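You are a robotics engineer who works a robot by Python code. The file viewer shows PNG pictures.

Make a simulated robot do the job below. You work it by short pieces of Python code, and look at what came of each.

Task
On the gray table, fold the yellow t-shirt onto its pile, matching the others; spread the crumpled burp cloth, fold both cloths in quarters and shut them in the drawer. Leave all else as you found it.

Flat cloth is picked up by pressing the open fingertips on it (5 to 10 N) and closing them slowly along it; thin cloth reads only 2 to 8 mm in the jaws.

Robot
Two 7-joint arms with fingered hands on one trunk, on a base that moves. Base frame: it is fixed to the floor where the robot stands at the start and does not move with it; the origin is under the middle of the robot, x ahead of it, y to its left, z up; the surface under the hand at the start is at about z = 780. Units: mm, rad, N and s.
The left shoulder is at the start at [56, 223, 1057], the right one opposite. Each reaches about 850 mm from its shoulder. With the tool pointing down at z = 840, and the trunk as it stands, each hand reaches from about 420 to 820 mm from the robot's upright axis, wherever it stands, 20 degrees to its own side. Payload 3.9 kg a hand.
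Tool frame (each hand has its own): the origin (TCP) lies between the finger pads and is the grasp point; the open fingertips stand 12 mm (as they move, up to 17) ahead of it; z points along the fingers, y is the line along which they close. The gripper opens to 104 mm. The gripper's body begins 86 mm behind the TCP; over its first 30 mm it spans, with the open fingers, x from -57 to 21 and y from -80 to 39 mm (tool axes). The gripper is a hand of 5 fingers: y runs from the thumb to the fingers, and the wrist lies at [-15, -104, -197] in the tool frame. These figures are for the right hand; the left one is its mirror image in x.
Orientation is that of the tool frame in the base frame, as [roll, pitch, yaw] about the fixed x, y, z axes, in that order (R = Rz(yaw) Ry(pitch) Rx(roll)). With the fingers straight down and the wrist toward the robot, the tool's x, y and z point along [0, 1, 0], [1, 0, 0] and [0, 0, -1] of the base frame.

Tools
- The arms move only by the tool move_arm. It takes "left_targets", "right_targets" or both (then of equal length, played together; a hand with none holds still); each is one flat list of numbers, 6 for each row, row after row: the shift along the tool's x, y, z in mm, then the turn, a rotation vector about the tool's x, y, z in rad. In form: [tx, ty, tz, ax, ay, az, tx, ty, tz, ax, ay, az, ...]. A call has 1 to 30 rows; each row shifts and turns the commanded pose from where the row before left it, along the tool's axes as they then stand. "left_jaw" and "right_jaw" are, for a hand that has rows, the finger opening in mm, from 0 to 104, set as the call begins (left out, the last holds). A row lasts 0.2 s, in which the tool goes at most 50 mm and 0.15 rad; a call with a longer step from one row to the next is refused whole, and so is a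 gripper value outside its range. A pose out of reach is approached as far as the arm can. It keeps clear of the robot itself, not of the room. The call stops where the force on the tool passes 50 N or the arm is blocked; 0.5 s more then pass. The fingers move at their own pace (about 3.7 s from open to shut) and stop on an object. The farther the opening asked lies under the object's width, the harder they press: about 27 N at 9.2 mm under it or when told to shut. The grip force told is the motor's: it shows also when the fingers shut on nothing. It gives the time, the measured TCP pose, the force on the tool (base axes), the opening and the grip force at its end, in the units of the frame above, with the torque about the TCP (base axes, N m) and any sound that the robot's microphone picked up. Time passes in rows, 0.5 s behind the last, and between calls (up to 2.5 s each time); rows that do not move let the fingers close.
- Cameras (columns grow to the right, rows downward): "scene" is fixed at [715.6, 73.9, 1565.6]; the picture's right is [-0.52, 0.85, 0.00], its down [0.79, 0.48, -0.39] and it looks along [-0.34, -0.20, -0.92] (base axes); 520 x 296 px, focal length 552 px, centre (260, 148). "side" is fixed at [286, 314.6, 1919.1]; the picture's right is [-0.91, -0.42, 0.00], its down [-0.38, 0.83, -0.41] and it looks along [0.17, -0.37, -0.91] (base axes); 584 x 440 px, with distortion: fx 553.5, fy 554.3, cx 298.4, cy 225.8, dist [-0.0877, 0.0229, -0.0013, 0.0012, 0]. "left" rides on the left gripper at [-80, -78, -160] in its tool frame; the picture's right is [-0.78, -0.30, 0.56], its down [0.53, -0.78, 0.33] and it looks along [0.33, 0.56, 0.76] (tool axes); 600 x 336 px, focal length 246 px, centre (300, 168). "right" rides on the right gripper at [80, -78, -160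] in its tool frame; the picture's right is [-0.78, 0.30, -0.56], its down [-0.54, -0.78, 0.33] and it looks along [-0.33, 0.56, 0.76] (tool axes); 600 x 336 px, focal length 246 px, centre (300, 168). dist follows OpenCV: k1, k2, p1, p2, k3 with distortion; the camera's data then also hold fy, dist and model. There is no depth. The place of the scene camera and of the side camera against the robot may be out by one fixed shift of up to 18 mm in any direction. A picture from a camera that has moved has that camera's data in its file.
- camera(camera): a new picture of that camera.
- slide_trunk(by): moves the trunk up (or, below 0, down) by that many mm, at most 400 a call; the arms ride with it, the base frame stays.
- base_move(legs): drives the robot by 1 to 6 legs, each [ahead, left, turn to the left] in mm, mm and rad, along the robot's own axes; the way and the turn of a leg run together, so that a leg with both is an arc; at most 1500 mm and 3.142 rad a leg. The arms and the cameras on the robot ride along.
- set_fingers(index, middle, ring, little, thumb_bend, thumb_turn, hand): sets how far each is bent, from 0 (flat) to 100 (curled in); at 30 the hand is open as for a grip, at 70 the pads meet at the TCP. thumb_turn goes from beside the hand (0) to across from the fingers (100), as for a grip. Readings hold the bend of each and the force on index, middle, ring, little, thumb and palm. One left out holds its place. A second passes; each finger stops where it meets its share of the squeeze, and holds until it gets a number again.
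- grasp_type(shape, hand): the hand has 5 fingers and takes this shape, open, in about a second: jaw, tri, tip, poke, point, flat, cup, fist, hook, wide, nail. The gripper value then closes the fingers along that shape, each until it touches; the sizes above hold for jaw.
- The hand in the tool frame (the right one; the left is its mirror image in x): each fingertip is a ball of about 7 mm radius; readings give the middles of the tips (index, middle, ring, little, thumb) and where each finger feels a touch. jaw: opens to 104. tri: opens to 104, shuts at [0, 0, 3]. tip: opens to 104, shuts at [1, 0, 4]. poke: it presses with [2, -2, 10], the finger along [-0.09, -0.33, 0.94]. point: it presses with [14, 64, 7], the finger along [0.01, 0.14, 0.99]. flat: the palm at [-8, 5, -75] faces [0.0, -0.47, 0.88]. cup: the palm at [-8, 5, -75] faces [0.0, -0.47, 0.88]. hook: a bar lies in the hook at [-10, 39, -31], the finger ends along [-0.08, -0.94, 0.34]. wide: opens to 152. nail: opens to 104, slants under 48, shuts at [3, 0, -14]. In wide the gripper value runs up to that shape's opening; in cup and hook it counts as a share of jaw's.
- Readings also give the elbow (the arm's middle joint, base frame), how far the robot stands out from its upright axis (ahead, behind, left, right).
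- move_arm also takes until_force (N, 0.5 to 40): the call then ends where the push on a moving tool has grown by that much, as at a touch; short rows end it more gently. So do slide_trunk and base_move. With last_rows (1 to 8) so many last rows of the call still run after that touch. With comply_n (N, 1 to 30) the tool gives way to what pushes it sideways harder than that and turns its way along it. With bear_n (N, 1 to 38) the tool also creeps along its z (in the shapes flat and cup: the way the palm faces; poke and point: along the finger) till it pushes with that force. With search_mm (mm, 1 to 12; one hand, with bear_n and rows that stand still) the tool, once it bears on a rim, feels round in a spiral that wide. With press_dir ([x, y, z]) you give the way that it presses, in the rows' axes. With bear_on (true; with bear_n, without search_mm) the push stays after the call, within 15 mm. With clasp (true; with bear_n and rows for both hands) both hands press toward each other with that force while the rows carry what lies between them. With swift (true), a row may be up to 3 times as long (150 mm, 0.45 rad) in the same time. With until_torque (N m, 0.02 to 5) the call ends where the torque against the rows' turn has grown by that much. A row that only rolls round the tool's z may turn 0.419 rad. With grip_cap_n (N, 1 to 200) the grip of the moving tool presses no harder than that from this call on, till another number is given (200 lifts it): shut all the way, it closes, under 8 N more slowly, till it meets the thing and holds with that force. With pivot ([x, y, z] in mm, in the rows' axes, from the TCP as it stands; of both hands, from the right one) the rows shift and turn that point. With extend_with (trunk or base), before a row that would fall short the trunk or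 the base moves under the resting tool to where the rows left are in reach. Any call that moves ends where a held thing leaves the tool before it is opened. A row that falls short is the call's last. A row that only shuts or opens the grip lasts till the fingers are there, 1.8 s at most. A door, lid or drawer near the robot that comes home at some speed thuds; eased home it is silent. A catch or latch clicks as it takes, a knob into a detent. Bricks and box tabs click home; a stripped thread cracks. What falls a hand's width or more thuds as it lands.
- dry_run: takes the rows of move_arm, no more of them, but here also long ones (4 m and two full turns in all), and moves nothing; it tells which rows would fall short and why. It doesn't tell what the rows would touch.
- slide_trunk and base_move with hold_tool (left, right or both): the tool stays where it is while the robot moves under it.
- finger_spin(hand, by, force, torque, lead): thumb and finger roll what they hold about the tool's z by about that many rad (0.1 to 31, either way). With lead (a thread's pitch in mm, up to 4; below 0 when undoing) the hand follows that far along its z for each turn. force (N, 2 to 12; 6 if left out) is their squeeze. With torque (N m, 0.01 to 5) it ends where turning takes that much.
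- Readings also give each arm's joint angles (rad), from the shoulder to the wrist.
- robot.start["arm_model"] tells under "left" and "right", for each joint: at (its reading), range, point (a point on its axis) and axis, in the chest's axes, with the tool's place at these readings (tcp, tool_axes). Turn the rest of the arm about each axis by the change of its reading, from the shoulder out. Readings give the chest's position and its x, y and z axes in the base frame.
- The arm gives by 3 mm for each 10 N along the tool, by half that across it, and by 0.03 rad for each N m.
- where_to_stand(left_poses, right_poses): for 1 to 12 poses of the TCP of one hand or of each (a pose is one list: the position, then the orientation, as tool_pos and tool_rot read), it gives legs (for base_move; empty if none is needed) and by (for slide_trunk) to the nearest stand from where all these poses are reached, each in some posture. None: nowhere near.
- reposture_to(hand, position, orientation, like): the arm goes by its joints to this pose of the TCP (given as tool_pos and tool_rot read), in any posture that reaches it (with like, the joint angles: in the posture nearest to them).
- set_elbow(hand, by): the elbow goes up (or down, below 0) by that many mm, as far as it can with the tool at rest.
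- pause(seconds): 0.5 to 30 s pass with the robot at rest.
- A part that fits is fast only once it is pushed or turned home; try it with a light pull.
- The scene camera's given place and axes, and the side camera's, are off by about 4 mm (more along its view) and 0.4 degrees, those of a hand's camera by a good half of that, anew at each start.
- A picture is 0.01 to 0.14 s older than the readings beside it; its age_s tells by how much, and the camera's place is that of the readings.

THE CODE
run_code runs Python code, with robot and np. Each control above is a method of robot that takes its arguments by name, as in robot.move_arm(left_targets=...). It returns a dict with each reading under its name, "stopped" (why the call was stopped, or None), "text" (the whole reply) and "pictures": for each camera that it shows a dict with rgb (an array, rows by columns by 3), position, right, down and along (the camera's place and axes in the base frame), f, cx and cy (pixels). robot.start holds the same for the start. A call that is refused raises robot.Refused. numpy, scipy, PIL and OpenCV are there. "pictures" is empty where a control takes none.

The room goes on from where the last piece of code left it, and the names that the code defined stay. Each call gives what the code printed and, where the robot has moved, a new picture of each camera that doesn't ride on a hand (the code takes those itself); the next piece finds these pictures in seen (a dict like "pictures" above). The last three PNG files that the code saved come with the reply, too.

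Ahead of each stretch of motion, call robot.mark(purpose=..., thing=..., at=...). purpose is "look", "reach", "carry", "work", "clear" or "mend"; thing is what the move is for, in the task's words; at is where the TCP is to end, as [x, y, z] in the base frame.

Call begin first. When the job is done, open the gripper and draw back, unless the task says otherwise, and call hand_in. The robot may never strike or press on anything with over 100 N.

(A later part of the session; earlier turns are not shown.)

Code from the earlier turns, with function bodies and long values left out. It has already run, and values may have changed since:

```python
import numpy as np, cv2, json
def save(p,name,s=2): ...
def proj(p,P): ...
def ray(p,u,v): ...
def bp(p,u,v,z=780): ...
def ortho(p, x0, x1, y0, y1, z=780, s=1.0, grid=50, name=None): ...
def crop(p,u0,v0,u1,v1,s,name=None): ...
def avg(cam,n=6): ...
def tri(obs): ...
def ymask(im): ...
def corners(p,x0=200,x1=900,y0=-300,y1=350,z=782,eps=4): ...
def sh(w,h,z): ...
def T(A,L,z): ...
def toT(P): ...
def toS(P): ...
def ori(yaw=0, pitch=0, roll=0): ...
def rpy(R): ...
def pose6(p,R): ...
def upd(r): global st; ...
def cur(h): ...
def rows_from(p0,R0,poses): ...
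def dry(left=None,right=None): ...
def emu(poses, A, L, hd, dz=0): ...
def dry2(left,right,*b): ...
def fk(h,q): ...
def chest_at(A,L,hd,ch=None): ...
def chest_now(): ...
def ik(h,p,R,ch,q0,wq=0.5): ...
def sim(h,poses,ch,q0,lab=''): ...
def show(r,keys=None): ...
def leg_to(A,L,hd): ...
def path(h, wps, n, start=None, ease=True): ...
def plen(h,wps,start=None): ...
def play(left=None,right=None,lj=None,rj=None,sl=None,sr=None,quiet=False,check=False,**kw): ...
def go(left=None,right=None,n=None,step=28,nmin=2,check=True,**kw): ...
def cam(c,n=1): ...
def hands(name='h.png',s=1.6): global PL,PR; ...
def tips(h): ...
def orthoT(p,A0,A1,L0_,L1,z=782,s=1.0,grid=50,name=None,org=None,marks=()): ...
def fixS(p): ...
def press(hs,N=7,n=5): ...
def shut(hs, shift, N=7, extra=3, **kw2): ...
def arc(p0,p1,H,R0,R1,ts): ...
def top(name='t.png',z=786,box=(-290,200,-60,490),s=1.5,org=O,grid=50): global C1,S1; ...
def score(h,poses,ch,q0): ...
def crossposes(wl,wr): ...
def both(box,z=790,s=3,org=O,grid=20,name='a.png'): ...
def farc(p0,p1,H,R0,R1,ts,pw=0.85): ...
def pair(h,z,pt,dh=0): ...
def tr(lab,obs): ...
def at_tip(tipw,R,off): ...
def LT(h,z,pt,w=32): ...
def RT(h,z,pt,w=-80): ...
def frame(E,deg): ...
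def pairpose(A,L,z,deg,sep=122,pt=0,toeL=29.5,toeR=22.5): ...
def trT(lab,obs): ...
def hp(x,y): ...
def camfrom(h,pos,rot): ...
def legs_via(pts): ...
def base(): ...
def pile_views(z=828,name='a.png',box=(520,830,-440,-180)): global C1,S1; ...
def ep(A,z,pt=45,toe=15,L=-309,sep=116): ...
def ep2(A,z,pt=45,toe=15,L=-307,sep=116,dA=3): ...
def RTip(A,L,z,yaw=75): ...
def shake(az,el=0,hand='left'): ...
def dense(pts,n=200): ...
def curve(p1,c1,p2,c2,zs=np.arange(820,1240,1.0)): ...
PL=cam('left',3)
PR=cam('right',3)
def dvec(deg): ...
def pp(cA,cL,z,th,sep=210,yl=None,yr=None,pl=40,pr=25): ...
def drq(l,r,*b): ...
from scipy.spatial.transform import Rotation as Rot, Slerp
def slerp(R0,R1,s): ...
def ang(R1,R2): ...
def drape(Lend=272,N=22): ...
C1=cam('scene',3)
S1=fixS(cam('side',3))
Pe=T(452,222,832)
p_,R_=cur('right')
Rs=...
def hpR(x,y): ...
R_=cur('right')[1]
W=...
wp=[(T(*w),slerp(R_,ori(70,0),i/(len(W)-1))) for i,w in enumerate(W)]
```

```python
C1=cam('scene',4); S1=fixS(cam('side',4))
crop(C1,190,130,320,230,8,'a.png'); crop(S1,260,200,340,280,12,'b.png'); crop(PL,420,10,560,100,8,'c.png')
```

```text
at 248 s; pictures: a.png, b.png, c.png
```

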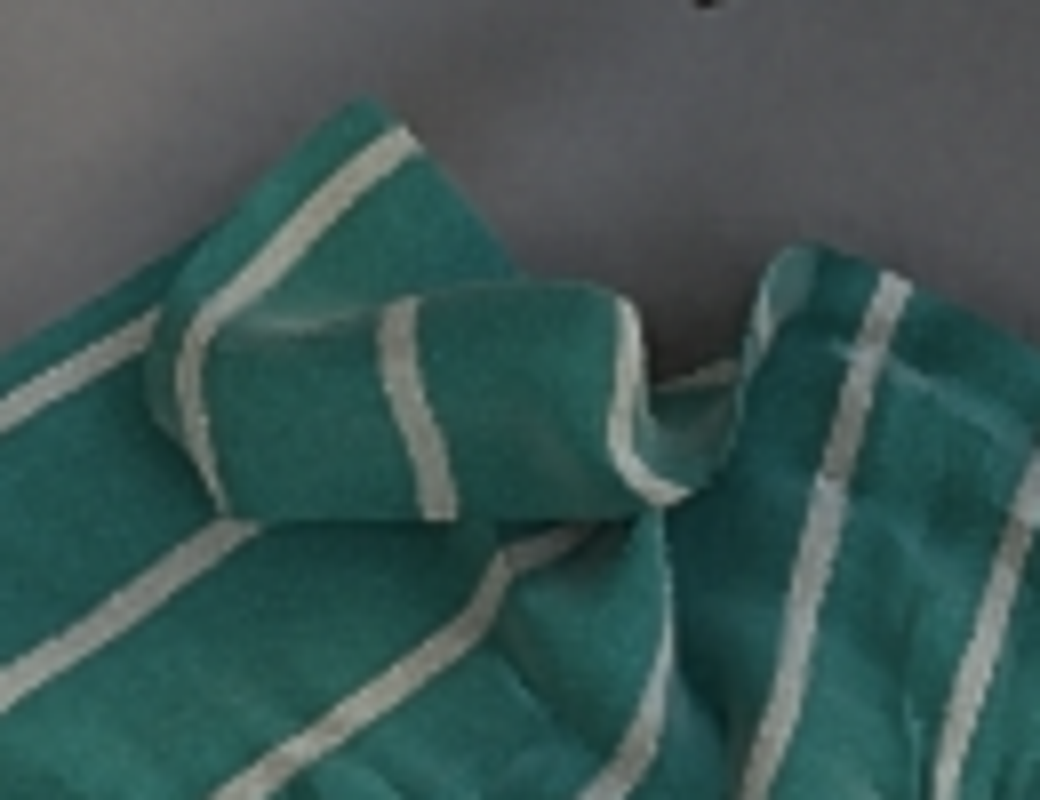

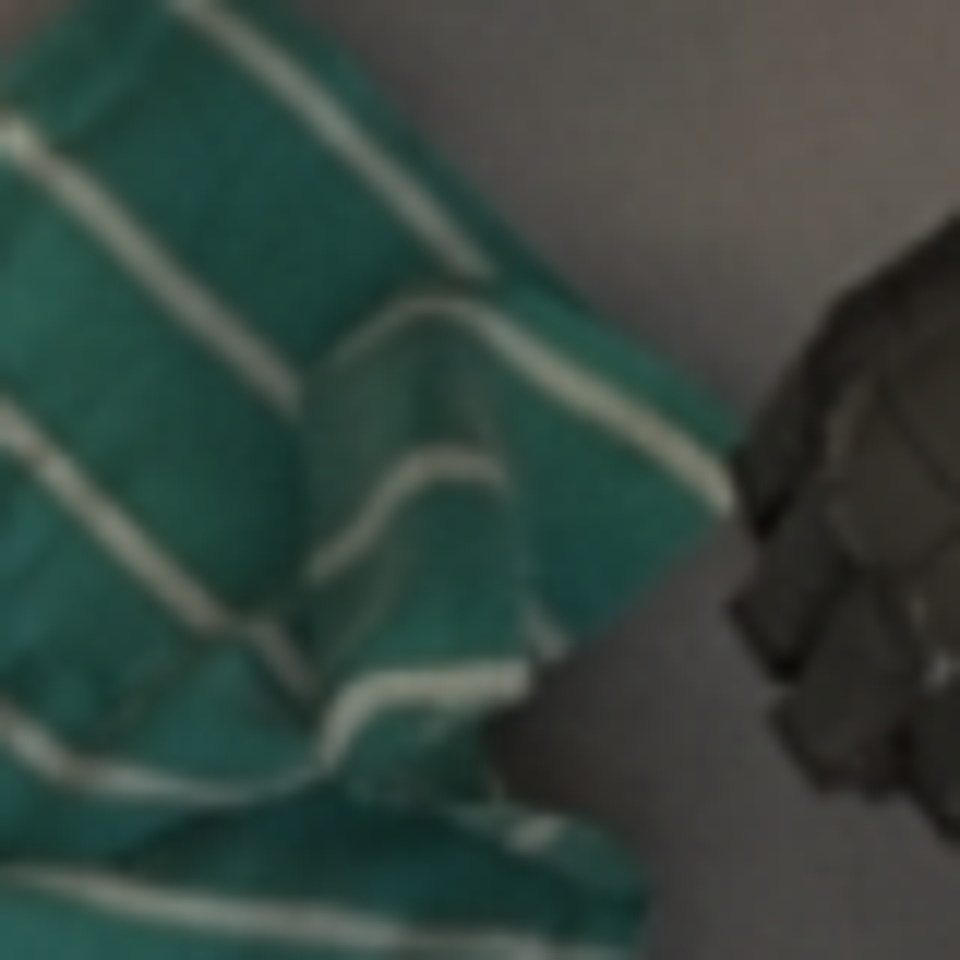

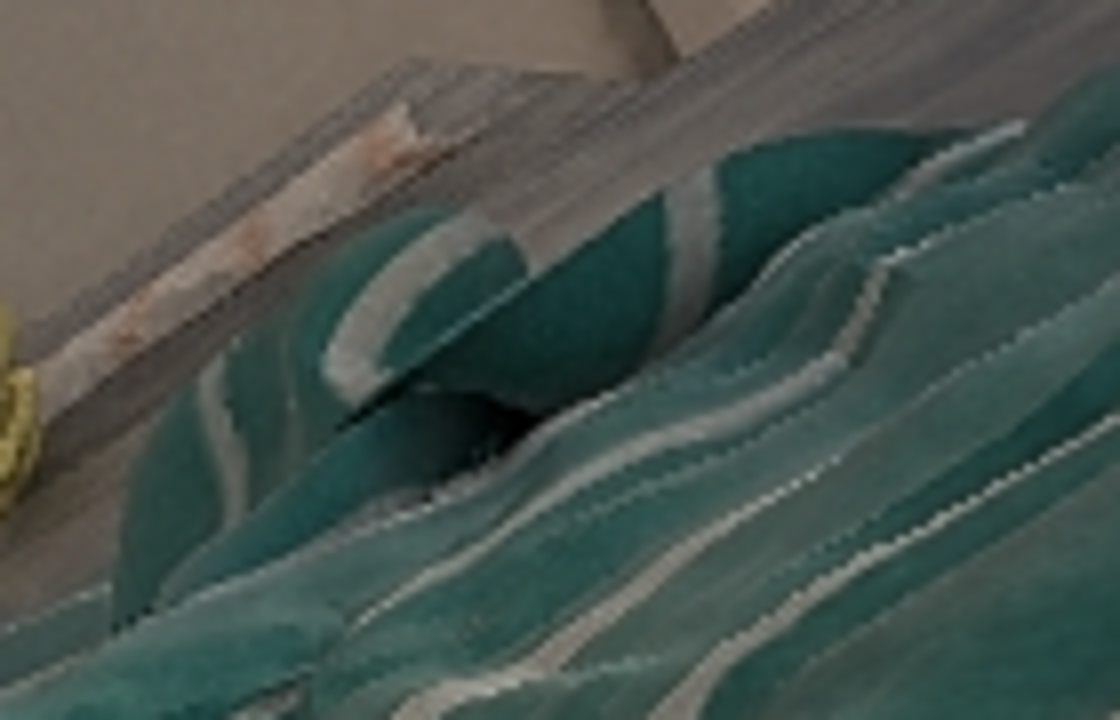

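```python
c_=lambda x,y:(C1,190+x/8,130+y/8); s_=lambda x,y:(S1,260+x/12,200+y/12); l_=lambda x,y:(PL,420+x/8,10+y/8)
trT('D',[c_(222,515),s_(305,378),l_(115,630)])
trT('s2 end',[c_(440,518),s_(312,578),l_(233,528)])
trT('s3 end',[c_(680,495),s_(325,762),l_(368,397)])
trT('s1 fold',[c_(412,135),s_(732,505)])
trT('s1 apex',[c_(200,335),s_(450,305)])
trT('s2 apex',[c_(397,325),s_(450,460),l_(212,375)])
trT('s3 apex',[c_(622,350),s_(440,680),l_(430,250)])
c2=np.array([(412,135),(330,195),(260,275),(200,335),(188,380),(200,450),(222,515)])/8+[190,130]
s2=np.array([(732,505),(650,435),(560,385),(490,325),(440,303),(390,320),(305,378)])/12+[260,200]
def curve2(p1,c1,p2,c2):
    c2d=dense(c2); out=[]
    for (u,v) in c1:
        best=None
        for z in np.arange(779,850,0.5):
            P=bp(p1,u,v,z=z); e=np.min(np.linalg.norm(c2d-np.array(proj(p2,P)).ravel()[:2],axis=1))
            if best is None or e<best[0]: best=(e,P)
        out.append(np.r_[toT(best[1]),best[0]])
    return np.array(out)
print(curve2(C1,c2,S1,s2))
```

```text
D [533.5 -18.9 781.4] [[1.3, -2.3], [0.7, 0.6], [-3.7, 2.6]]
s2 end [507.7  15.2 791.3] [[2.4, -2.6], [0.5, -0.0], [-4.1, 3.6]]
s3 end [481.5  47.5 803.8] [[0.8, -1.2], [0.5, 0.5], [-3.1, 2.1]]
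s1 fold [456.2 -44.4 779.2] [[-0.1, -0.1], [-0.1, 0.1]]
s1 apex [517.7 -40.7 797.5] [[-0.1, -0.1], [-0.1, 0.1]]
s2 apex [495.6 -10.3 812.8] [[0.1, -0.2], [0.2, 0.2], [-0.7, 0.4]]
s3 apex [469.5  25.  814.1] [[2.0, -1.0], [1.5, 0.5], [-5.6, 3.8]]
[[472.6 -26.9 834.    0. ]
 [476.5 -47.  780.5   0. ]
 [507.2 -33.2 820.    0. ]
 [518.2 -39.8 799.5   0. ]
 [524.3 -38.  791.    0.1]
 [531.4 -28.9 784.    0.1]
 [536.9 -18.4 779.    0.8]]
at 248 s; pictures: none, as the robot has not moved
```

```python
Rp=ori(37,0); Pp=T(503,-20,799.5)
robot.mark(purpose='reach',thing='folded-over corner of the burp cloth',at=list(map(float,Pp)))
r=go(right=[(T(440,-22,850),ori(52,0)),(T(497,-20,838),Rp),(T(503,-20,815),Rp),(Pp,Rp)],n=11,rj=38)
PR=cam('right',3); C1=cam('scene',3)
crop(PR,200,130,420,300,5,'a.png'); crop(C1,170,110,320,230,7,'b.png')
print([toT(t) for t in tips('right')])
```

```text
t 250.8 stopped: None
  left T [610.1 276.5 804.1] S [ 81.6 370.8] rot [2.344, -0.006, 0.162] F [0.2, -0.1, -0.6] w 0.0 gf 27.2 ff [0.0, 0.0, 0.1, 0.0, 0.0, 0.1] elb [248. 462. 896.]
  right T [502.5 -19.1 798.6] S [-26.   75.1] rot [-3.136, 0.0, 2.037] F [-0.1, -0.3, -0.1] w 36.1 gf 0.0 ff [0.1, 0.1, 0.0, 0.0, 0.0, 0.0] elb [ 258. -345. 1017.]
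   right joints allow a turn about the tool's z of [2.793, -2.967]
[array([520. ,   2.2, 794.1]), array([530. , -12.2, 794.7]), array([540.1, -24.6, 798.1]), array([551.1, -35.4, 810.5]), array([480.6, -35.9, 795.8])]
at 251 s; pictures: scene, side, a.png, b.png
```

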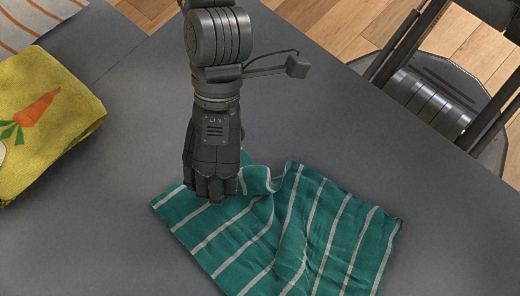

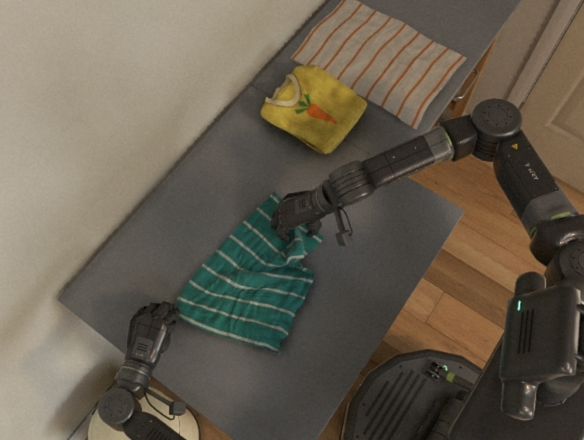

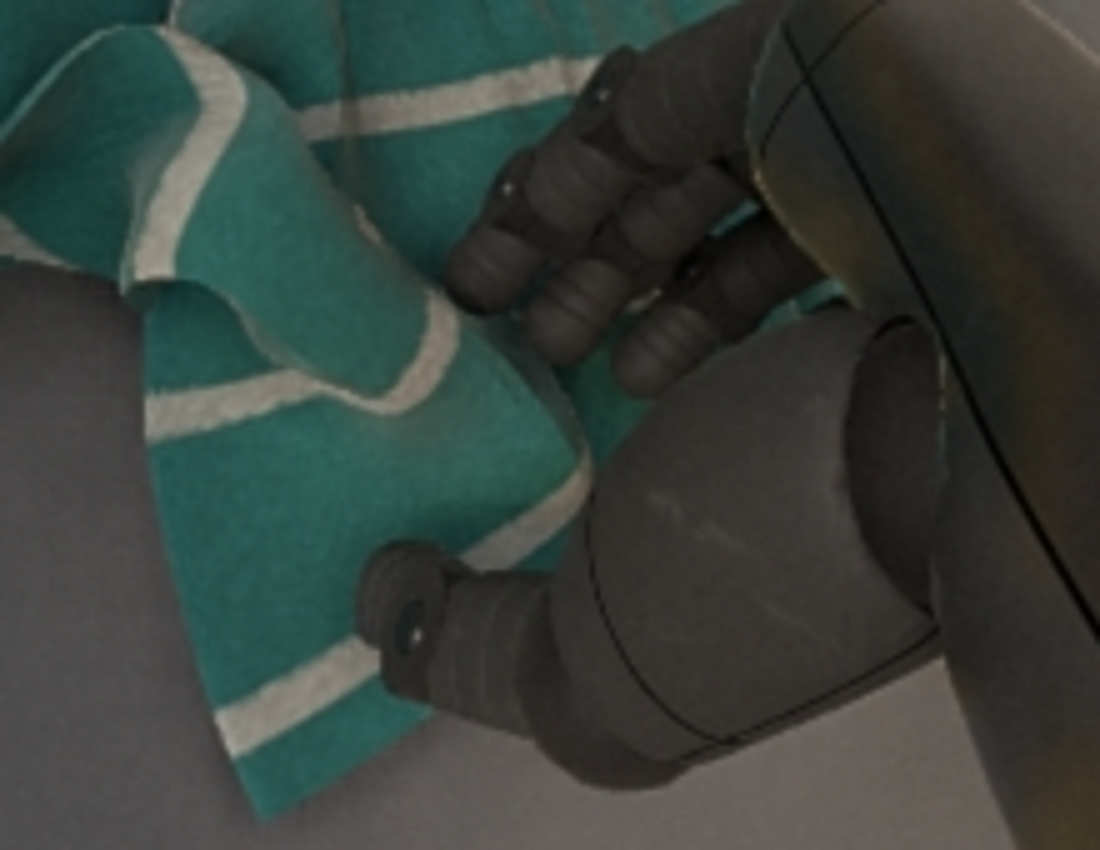

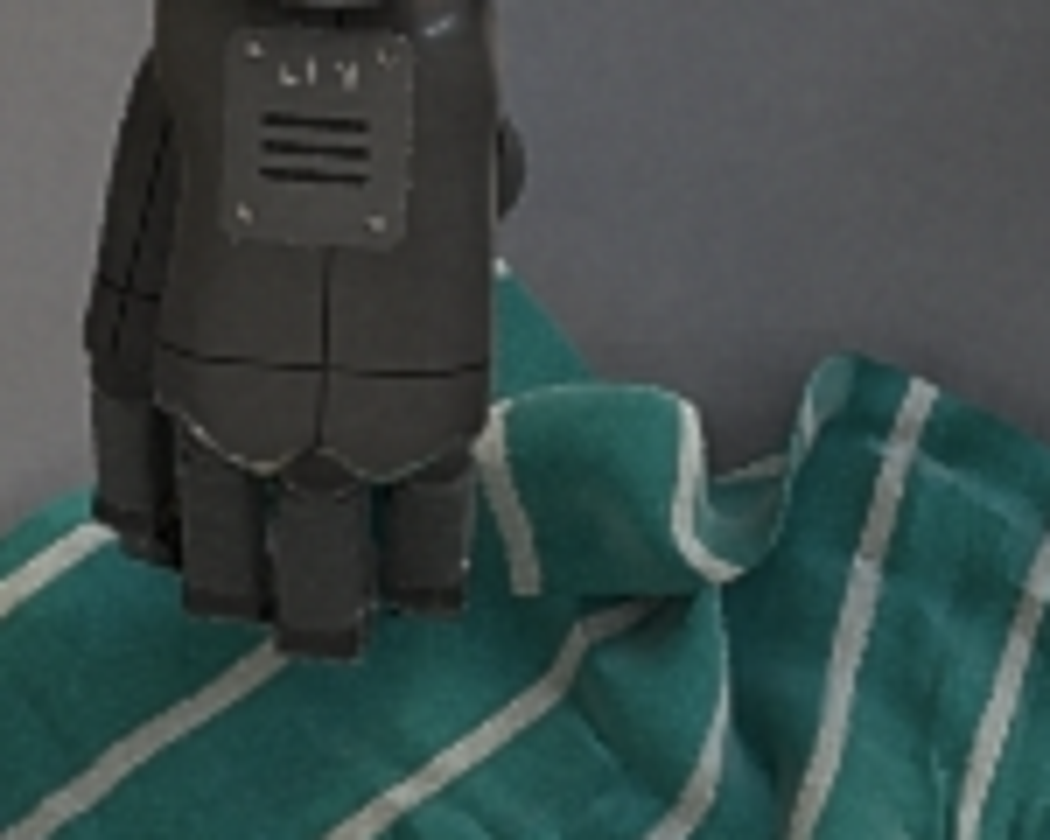

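```python
p_,R_=cur('right')
r=play(right=[(p_,R_)]*7,rj=0)
PR=cam('right',3)
crop(PR,200,130,420,300,5,'a.png')
print([toT(t) for t in tips('right')])
```

```text
t 254.2 stopped: None
  left T [610.1 276.5 804.1] S [ 81.6 370.8] rot [2.344, -0.006, 0.162] F [0.2, -0.2, -0.7] w 0.0 gf 27.1 ff [0.1, 0.0, 0.1, 0.0, 0.1, 0.0] elb [248. 462. 896.]
  right T [502.5 -19.7 798.8] S [-26.   74.6] rot [-3.136, 0.002, 2.037] F [0.2, -0.1, 0.1] w 0.0 gf 27.2 ff [0.0, 0.0, 0.0, 0.0, 0.0, 0.1] elb [ 257. -345. 1018.]
   left_mean force [0.1, -0.17, -0.62]
   right_mean force [0.03, -0.14, -0.04]
   right joints allow a turn about the tool's z of [2.793, -2.967]
[array([500.8, -13.4, 794.9]), array([510.4, -27.5, 794.6]), array([518.9, -41.3, 798.7]), array([530.3, -52.5, 810.6]), array([494.8, -23.5, 794.8])]
at 254 s; pictures: scene, side, a.png
```

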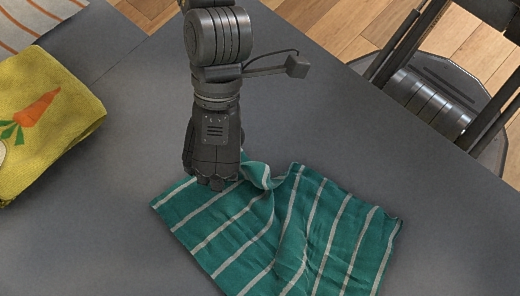

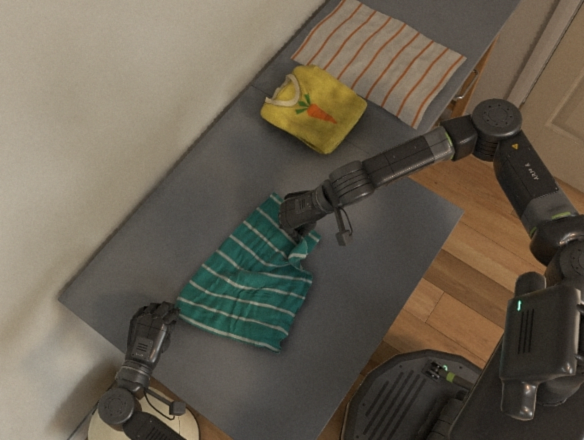

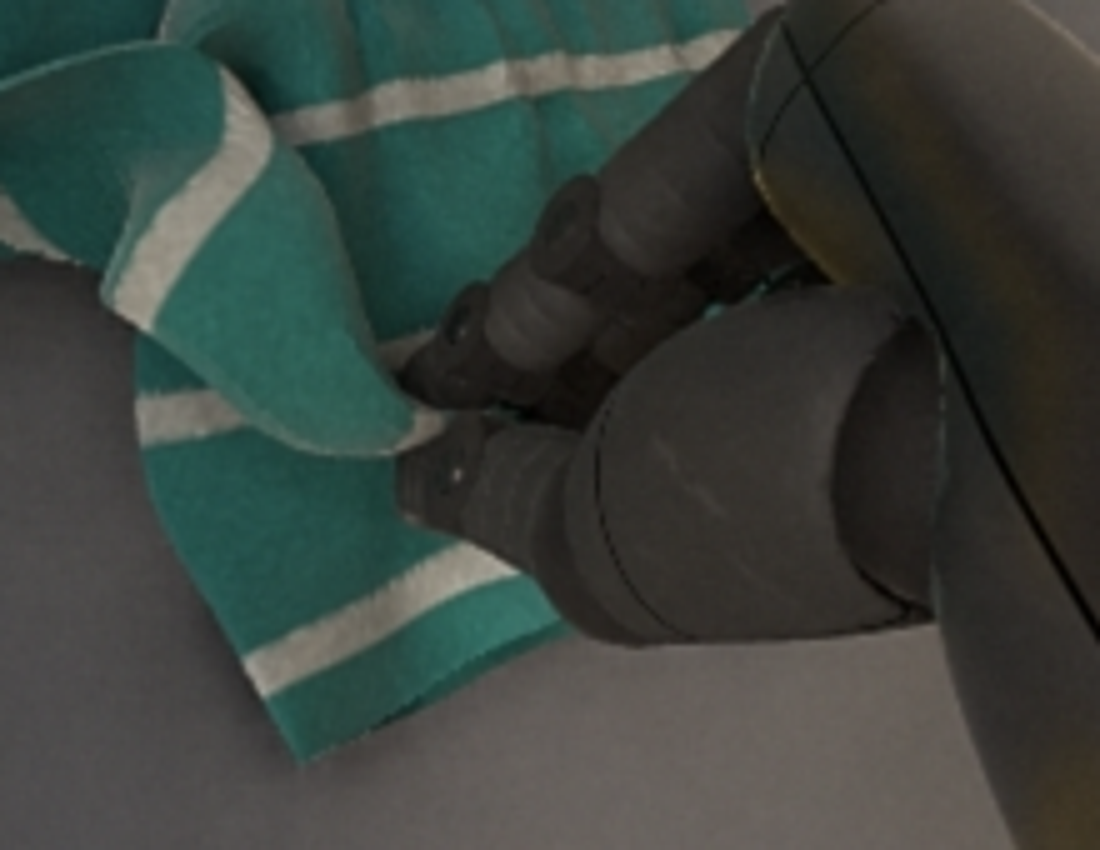

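```python
Pe=T(408,-30,803)
robot.mark(purpose='work',thing='spread the crumpled burp cloth',at=list(map(float,Pe)))
r=go(right=[(T(492,-23,822),ori(33,3)),(T(462,-30,838),ori(24,12)),(T(430,-32,828),ori(13,22)),(Pe,ori(5,30))],n=12)
hands('h.png')
top('t.png',z=784,box=(280,700,-160,360),s=1.6,org=np.zeros(3))
```

```text
t 257.6 stopped: None
  left T [610.  276.5 804.1] S [ 81.5 370.8] rot [2.344, -0.006, 0.162] F [0.2, -0.2, -0.6] w 0.0 gf 26.4 ff [0.0, 0.1, 0.1, 0.1, 0.1, 0.0] elb [249. 462. 896.]
  right T [408.4 -29.1 802.4] S [-120.1   65.2] rot [2.618, 0.0, 1.477] F [-0.2, 0.6, 0.4] w 0.0 gf 27.0 ff [0.0, 0.0, 0.1, 0.0, 0.0, 0.0] elb [ 211. -364.  934.]
   right joints allow a turn about the tool's z of [1.396, -1.571]
at 258 s; pictures: scene, side, h.png, t.png
```

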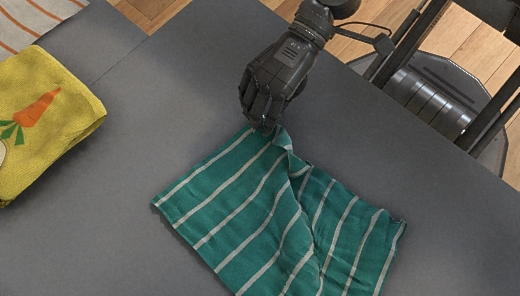

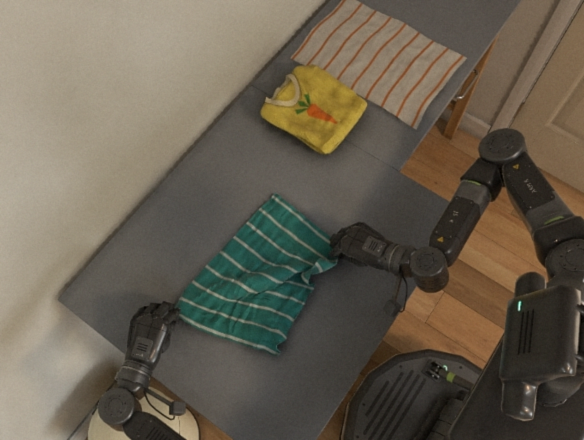

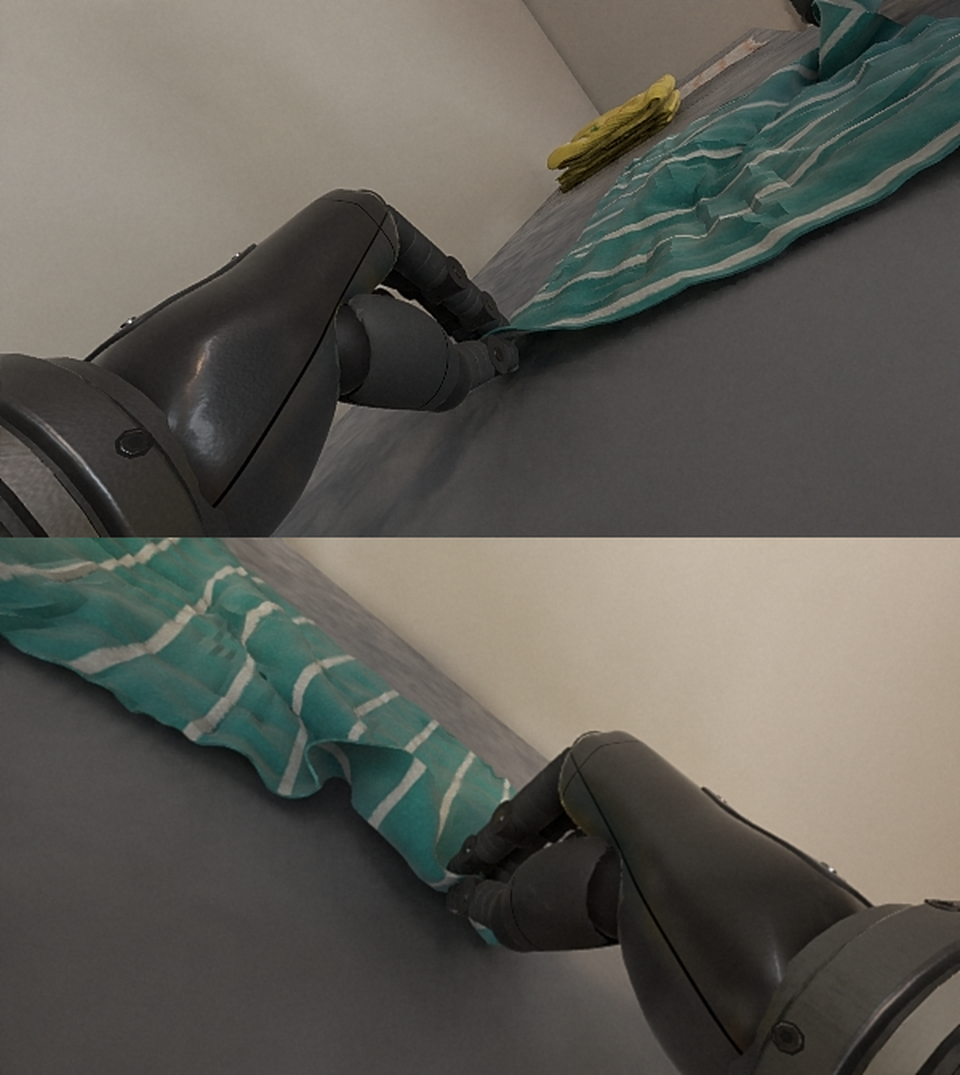

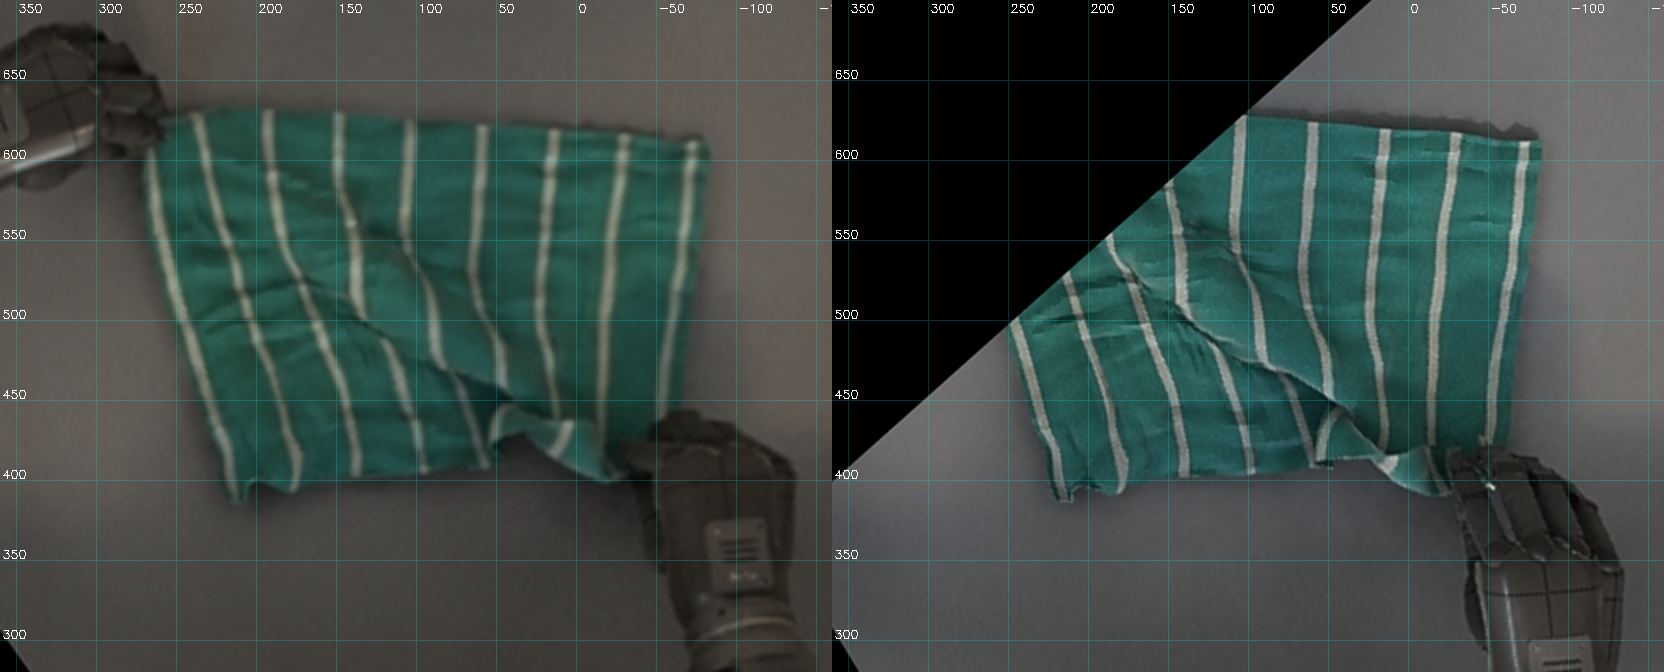

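```python
p_,R_=cur('left'); a_=toT(p_)
Pl=T(428,190,800); Rl=ori(-8,0)
robot.mark(purpose='clear',thing='burp cloth corner',at=list(map(float,T(600,310,835))))
Ls=[(T(*(a_+[0,0,1])),R_),(T(*(a_+[0,1,3])),R_),(T(*(a_+[-2,8,4])),R_),(T(*(a_+[-5,20,7])),R_),(T(*(a_+[-10,32,18])),ori(-68,44))]
r=play(left=Ls,lj=22,check=True,quiet=True)
robot.mark(purpose='reach',thing='near left corner of the burp cloth',at=list(map(float,Pl)))
r=go(left=[(T(570,305,850),ori(-55,32)),(T(480,240,858),ori(-25,10)),(T(432,194,828),Rl),(Pl,Rl)],n=13)
hands('h.png')
top('t.png',z=784,box=(280,700,-160,360),s=1.6,org=np.zeros(3))
```

```text
Traceback (most recent call last):
  File "code107", line 7, in <module>
    r=go(left=[(T(570,305,850),ori(-55,32)),(T(480,240,858),ori(-25,10)),(T(432,194,828),Rl),(Pl,Rl)],n=13)
  File "code10", line 30, in go
    return play(path('left',left,n) if left else None,path('right',right,n) if right else None,check=check,**kw)
                ~~~~^^^^^^^^^^^^^^^
  File "code10", line 11, in path
    out.append((P[i][0]+f*(P[i+1][0]-P[i][0]),slerp(P[i][1],P[i+1][1],f)))
                                              ~~~~~^^^^^^^^^^^^^^^^^^^^^
  File "code92", line 2, in slerp
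    def slerp(R0,R1,s): return Slerp([0,1],Rot.from_matrix([R0,R1]))(s).as_matrix()
                               ~~~~~~~~~~~~~~~~~~~~~~~~~~~~~~~~~~~~~^^^
ValueError: Interpolation times must be within the range [0, 1], both inclusive.
at 260 s; pictures: scene, side
```

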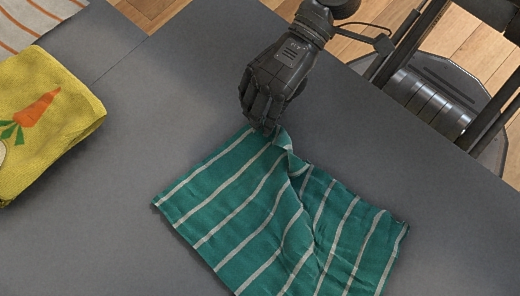

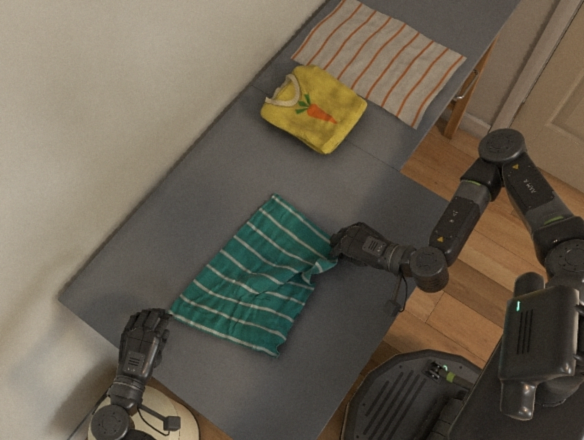

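```python
def slerp(R0,R1,s):
    rv=Rot.from_matrix(np.asarray(R0).T@np.asarray(R1)).as_rotvec()
    return np.asarray(R0)@Rot.from_rotvec(rv*float(s)).as_matrix()
Pl=T(428,194,800)
robot.mark(purpose='reach',thing='near left corner of the burp cloth',at=list(map(float,Pl)))
r=go(left=[(T(575,312,856),ori(-57,33)),(T(480,245,860),ori(-25,10)),(T(432,198,828),Rl),(Pl,Rl)],n=13)
hands('h.png')
top('t.png',z=784,box=(280,700,-160,360),s=1.6,org=np.zeros(3))
```

```text
Traceback (most recent call last):
  File "code108", line 6, in <module>
    r=go(left=[(T(575,312,856),ori(-57,33)),(T(480,245,860),ori(-25,10)),(T(432,198,828),Rl),(Pl,Rl)],n=13)
  File "code10", line 30, in go
    return play(path('left',left,n) if left else None,path('right',right,n) if right else None,check=check,**kw)
  File "code10", line 24, in play
    r=robot.move_arm(**kw)
Refused: row 6 steps farther than a row can; nothing moved
at 260 s; pictures: scene, side
```

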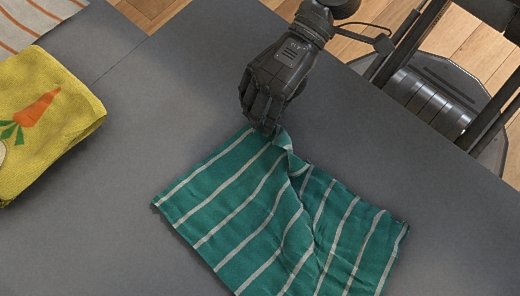

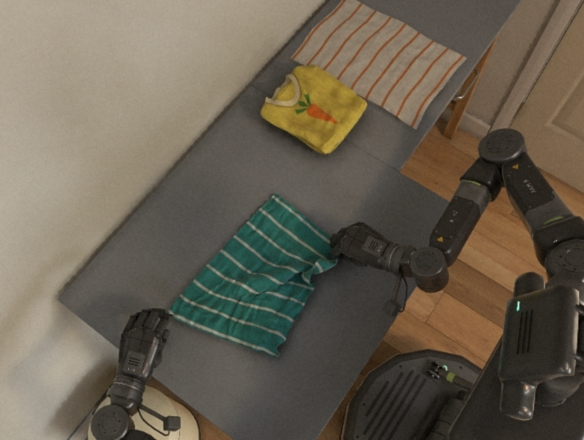

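```python
r=go(left=[(T(575,312,856),ori(-57,33)),(T(480,245,860),ori(-25,10)),(T(432,198,828),Rl),(Pl,Rl)])
hands('h.png')
top('t.png',z=784,box=(280,700,-160,360),s=1.6,org=np.zeros(3))
```

```text
t 264.3 stopped: None
  left T [429.  194.3 799.3] S [-99.6 288.6] rot [3.136, -0.002, 1.251] F [0.3, -0.1, -0.4] w 23.4 gf 0.1 ff [0.0, 0.1, 0.1, 0.1, 0.0, 0.1] elb [239. 507. 936.]
  right T [408.3 -29.5 802.3] S [-120.2   64.8] rot [2.618, 0.0, 1.475] F [-0.3, 0.8, 0.3] w 0.0 gf 26.8 ff [0.0, 0.0, 0.1, 0.0, 0.0, 0.0] elb [ 211. -364.  933.]
   left joints allow a turn about the tool's z of [4.014, -1.745]
at 264 s; pictures: scene, side, h.png, t.png
```

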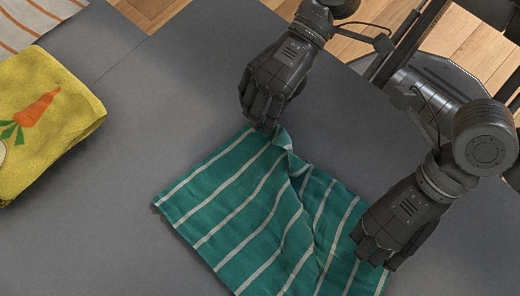

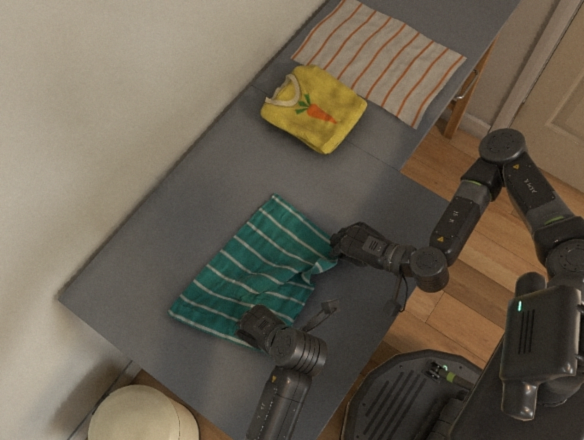

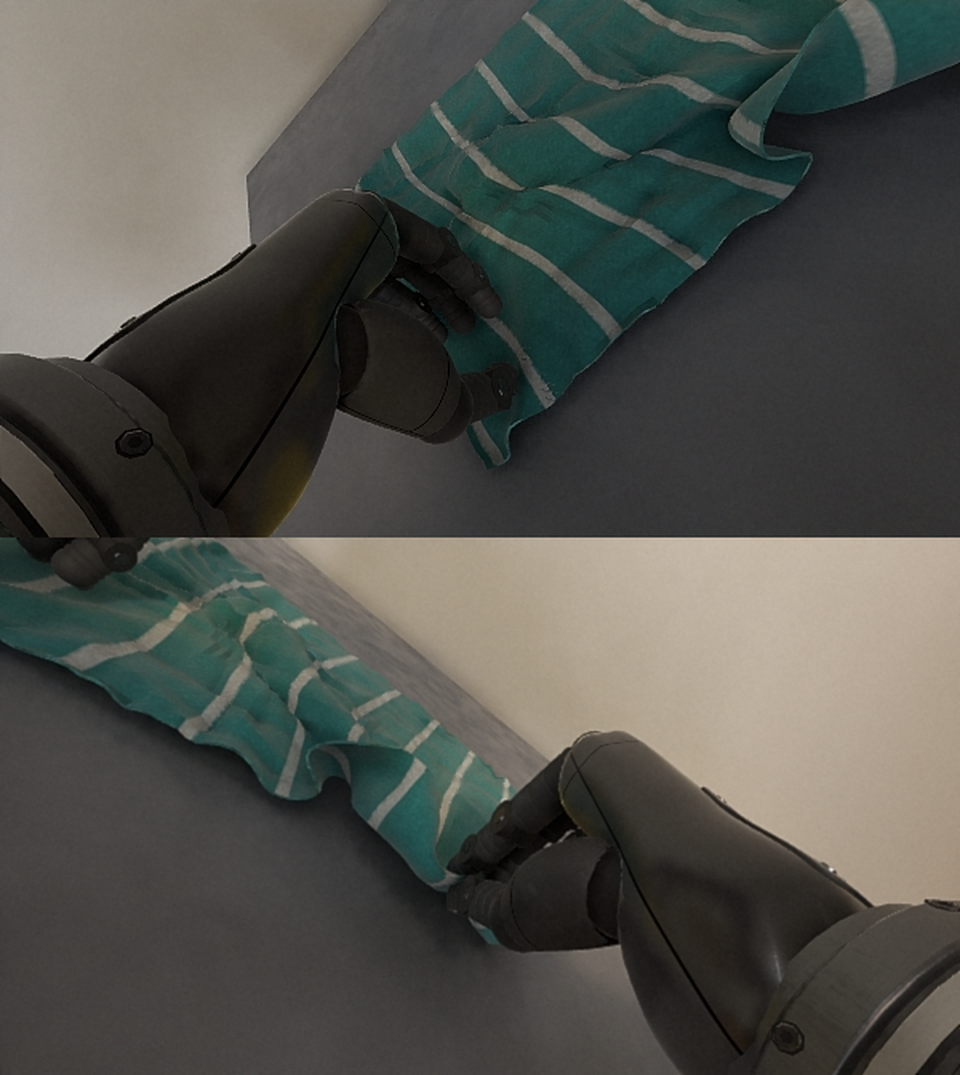

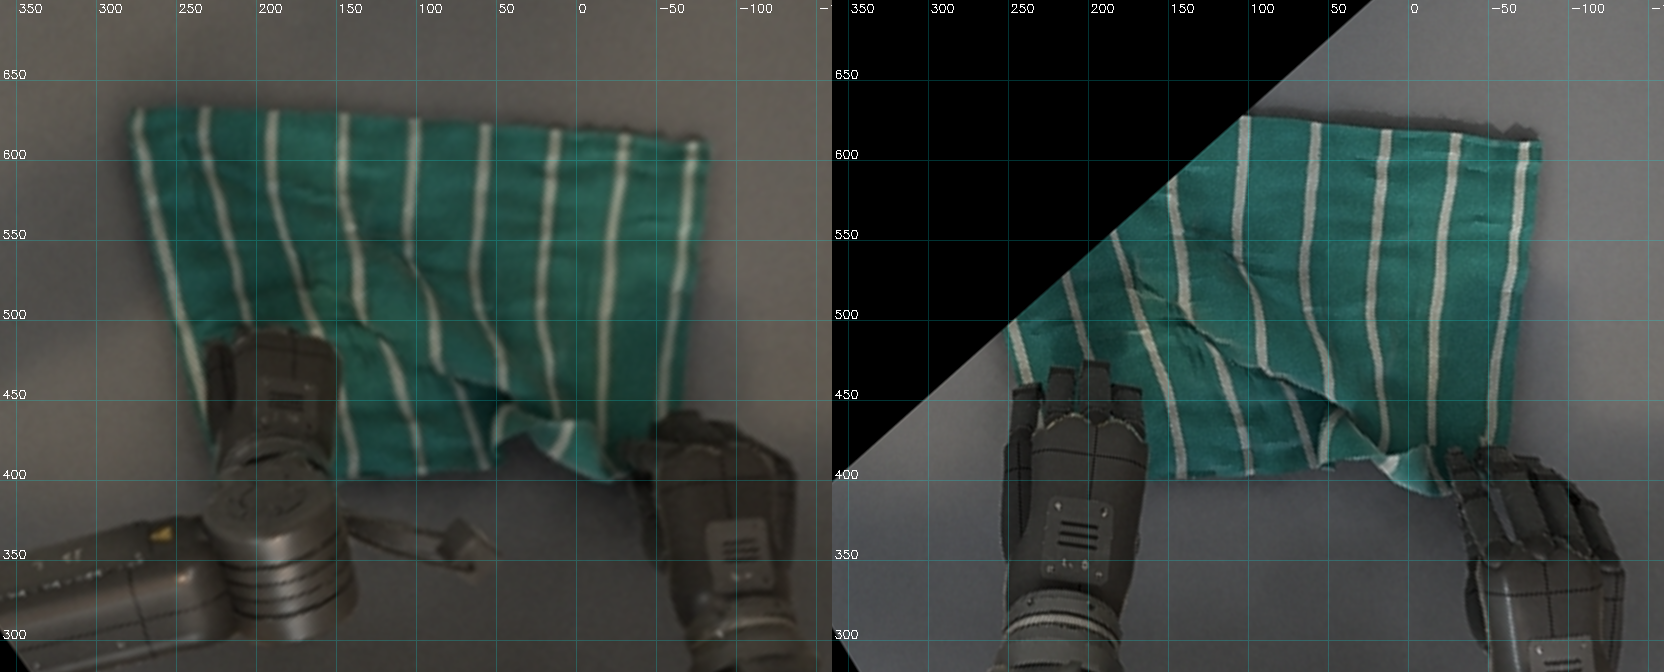

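```python
Pe=T(404,264,794)
robot.mark(purpose='work',thing='spread the crumpled burp cloth',at=list(map(float,Pe)))
press(['left'],N=3,n=3)
p_,R_=cur('left'); z_=p_[2]
Ls=path('left',[(T(414,230,z_),ori(-16,0)),(T(404,264,z_),ori(-22,0))],9)
r=play(left=Ls,bear_n=3)
hands('h.png')
top('t.png',z=784,box=(280,700,-160,360),s=1.6,org=np.zeros(3))
```

```text
t 265.4 stopped: None
  left T [428.4 194.2 795.3] S [-100.1  288.5] rot [3.138, -0.002, 1.251] F [0.4, 0.1, -0.2] w 23.4 gf 0.0 ff [0.0, 0.1, 0.1, 0.0, 0.0, 0.1] elb [237. 508. 934.]
  right T [408.3 -29.5 802.3] S [-120.2   64.8] rot [2.618, 0.0, 1.475] F [-0.2, 0.8, 0.4] w 0.0 gf 26.6 ff [0.1, 0.0, 0.0, 0.0, 0.1, 0.1] elb [ 211. -364.  933.]
   left_mean force [0.2, 0.06, -0.24]
   right_mean force [-0.32, 0.7, 0.33]
   left joints allow a turn about the tool's z of [4.014, -1.745]
t 267.8 stopped: None
  left T [403.9 263.8 792.9] S [-124.6  358.1] rot [-3.142, 0.003, 1.002] F [0.3, -1.0, 3.5] w 22.4 gf 0.0 ff [0.0, 0.1, 0.0, 0.0, 0.0, 0.0] elb [164. 581. 964.]
  right T [408.3 -29.3 802.4] S [-120.3   65. ] rot [2.618, 0.0, 1.477] F [-0.2, 0.8, 0.2] w 0.0 gf 26.8 ff [0.1, 0.1, 0.0, 0.0, 0.0, 0.0] elb [ 211. -364.  934.]
   left joints allow a turn about the tool's z of [3.665, -2.094]
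at 268 s; pictures: scene, side, h.png, t.png
```

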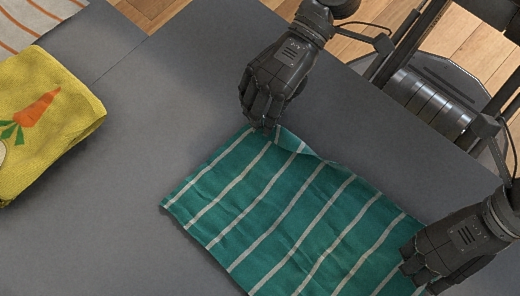

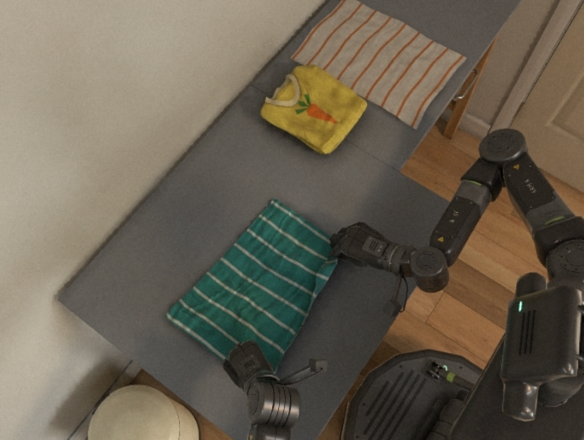

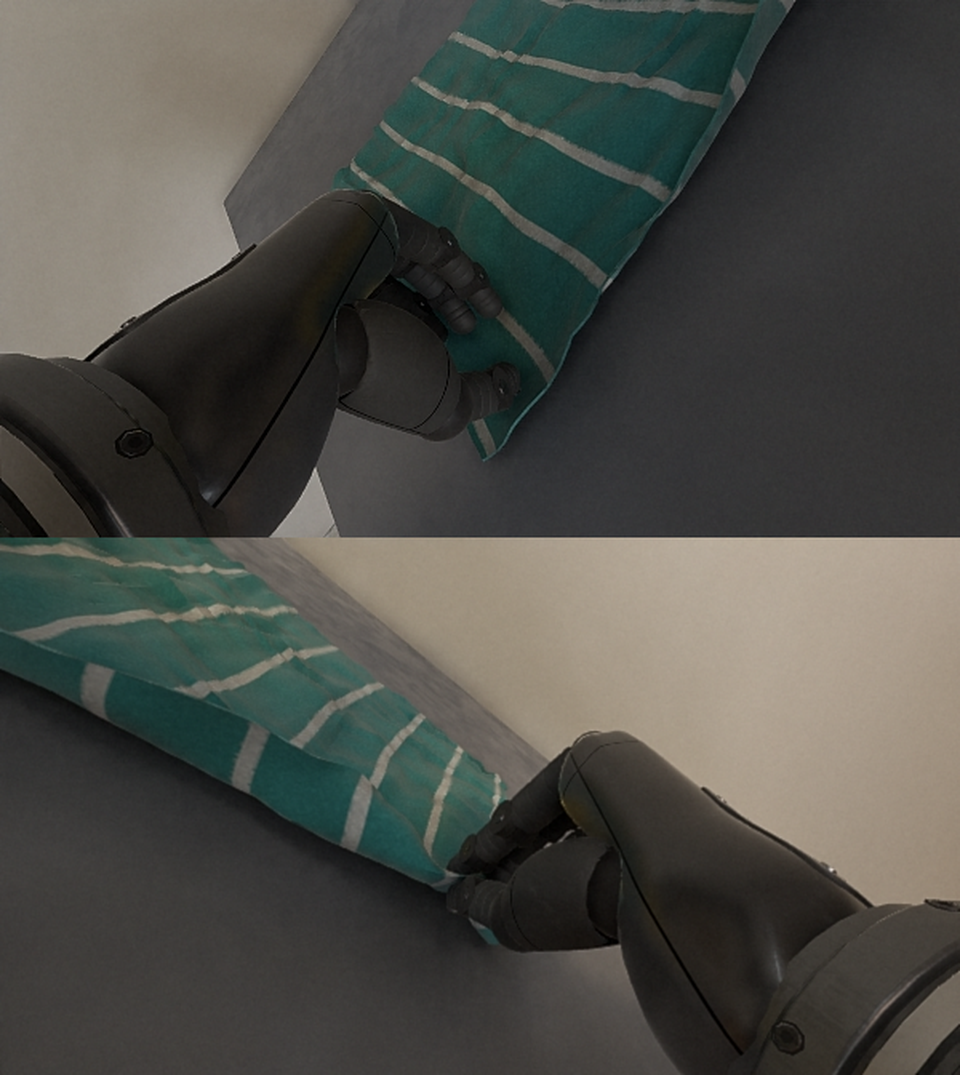

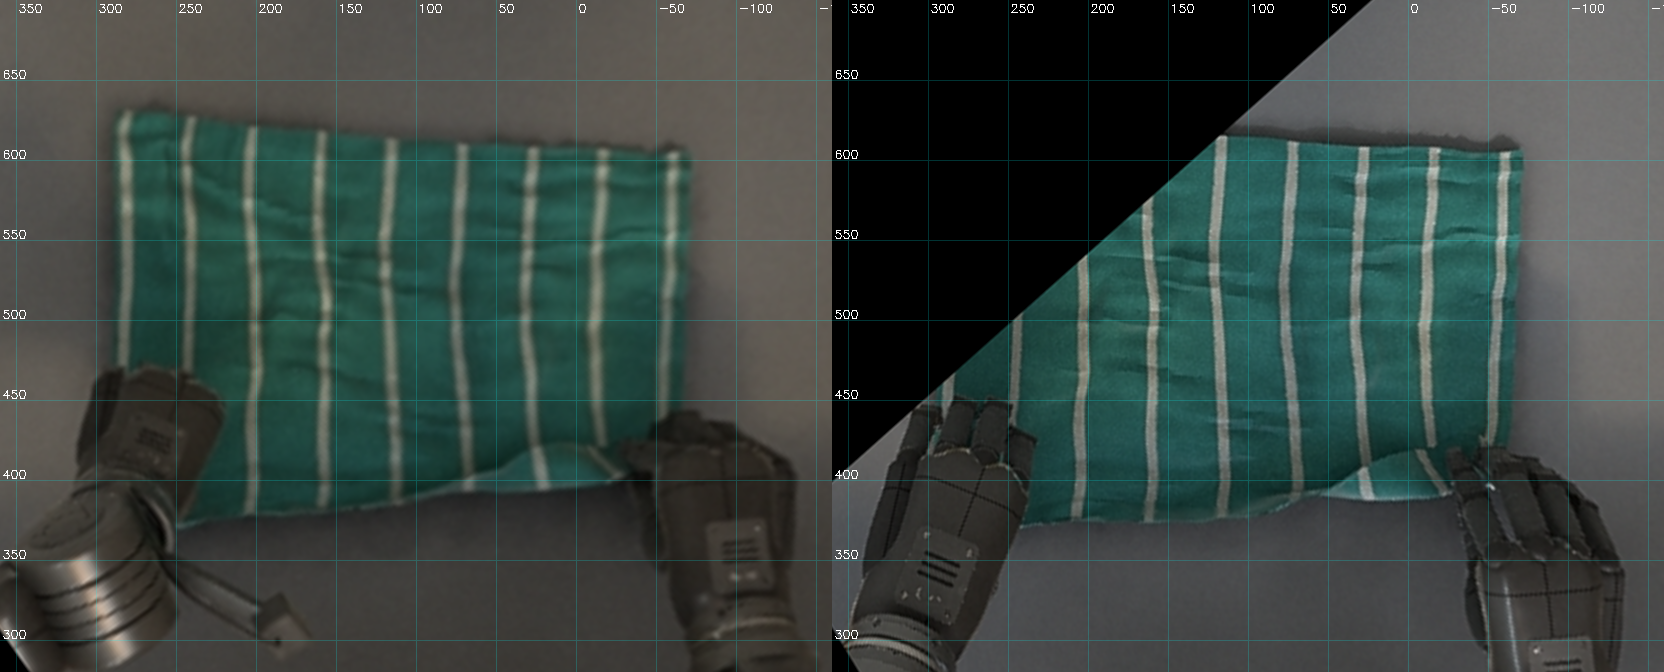

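```python
p_,R_=cur('right'); a_=toT(p_)
Pe=T(352,-38,835)
robot.mark(purpose='clear',thing='burp cloth',at=list(map(float,Pe)))
Rs=[(T(*(a_+d_)),R_) for d_ in [(0,0,1),(-2,0,2),(-7,-1,3),(-15,-2,3),(-25,-3,2),(-36,-5,2),(-46,-6,4),(-53,-8,15),(-56,-9,33)]]
pl_,Rl_=cur('left')
Ls=[(pl_,Rl_)]*6+[(pl_+[0,0,8],Rl_),(pl_+[0,0,22],Rl_),(pl_+[0,0,40],Rl_)]
r=play(left=Ls,right=Rs,rj=22,check=True)
hands('h.png')
top('t.png',z=784,box=(280,700,-160,360),s=1.6,org=np.zeros(3))
```

```text
Traceback (most recent call last):
  File "code111", line 7, in <module>
    r=play(left=Ls,right=Rs,rj=22,check=True)
  File "code10", line 21, in play
    if 'fall short' in d['text']: raise RuntimeError(d['text'])
                                  ^^^^^^^^^^^^^^^^^^^^^^^^^^^^^
RuntimeError: right hand would fall short: row 7, 8, 9 (row 7: joint 4 at its end (1 is at the shoulder); short by 11.0 mm and 0.0 rad; the last pose is in reach with the trunk moved by 50.0 mm; with extend_with the robot looks for a place from which the rows are in reach)
left fingertips at the last pose, as now bent (base frame): [[457.0, 171.0, 827.0], [466.0, 186.0, 828.0], [475.0, 199.0, 831.0], [485.0, 212.0, 843.0], [429.0, 196.0, 828.0]]
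right fingertips at the last pose, as now bent (base frame): [[346.0, -96.0, 833.0], [342.0, -113.0, 833.0], [336.0, -128.0, 835.0], [331.0, -144.0, 847.0], [335.0, -100.0, 829.0]]
at 268 s; pictures: scene, side
```

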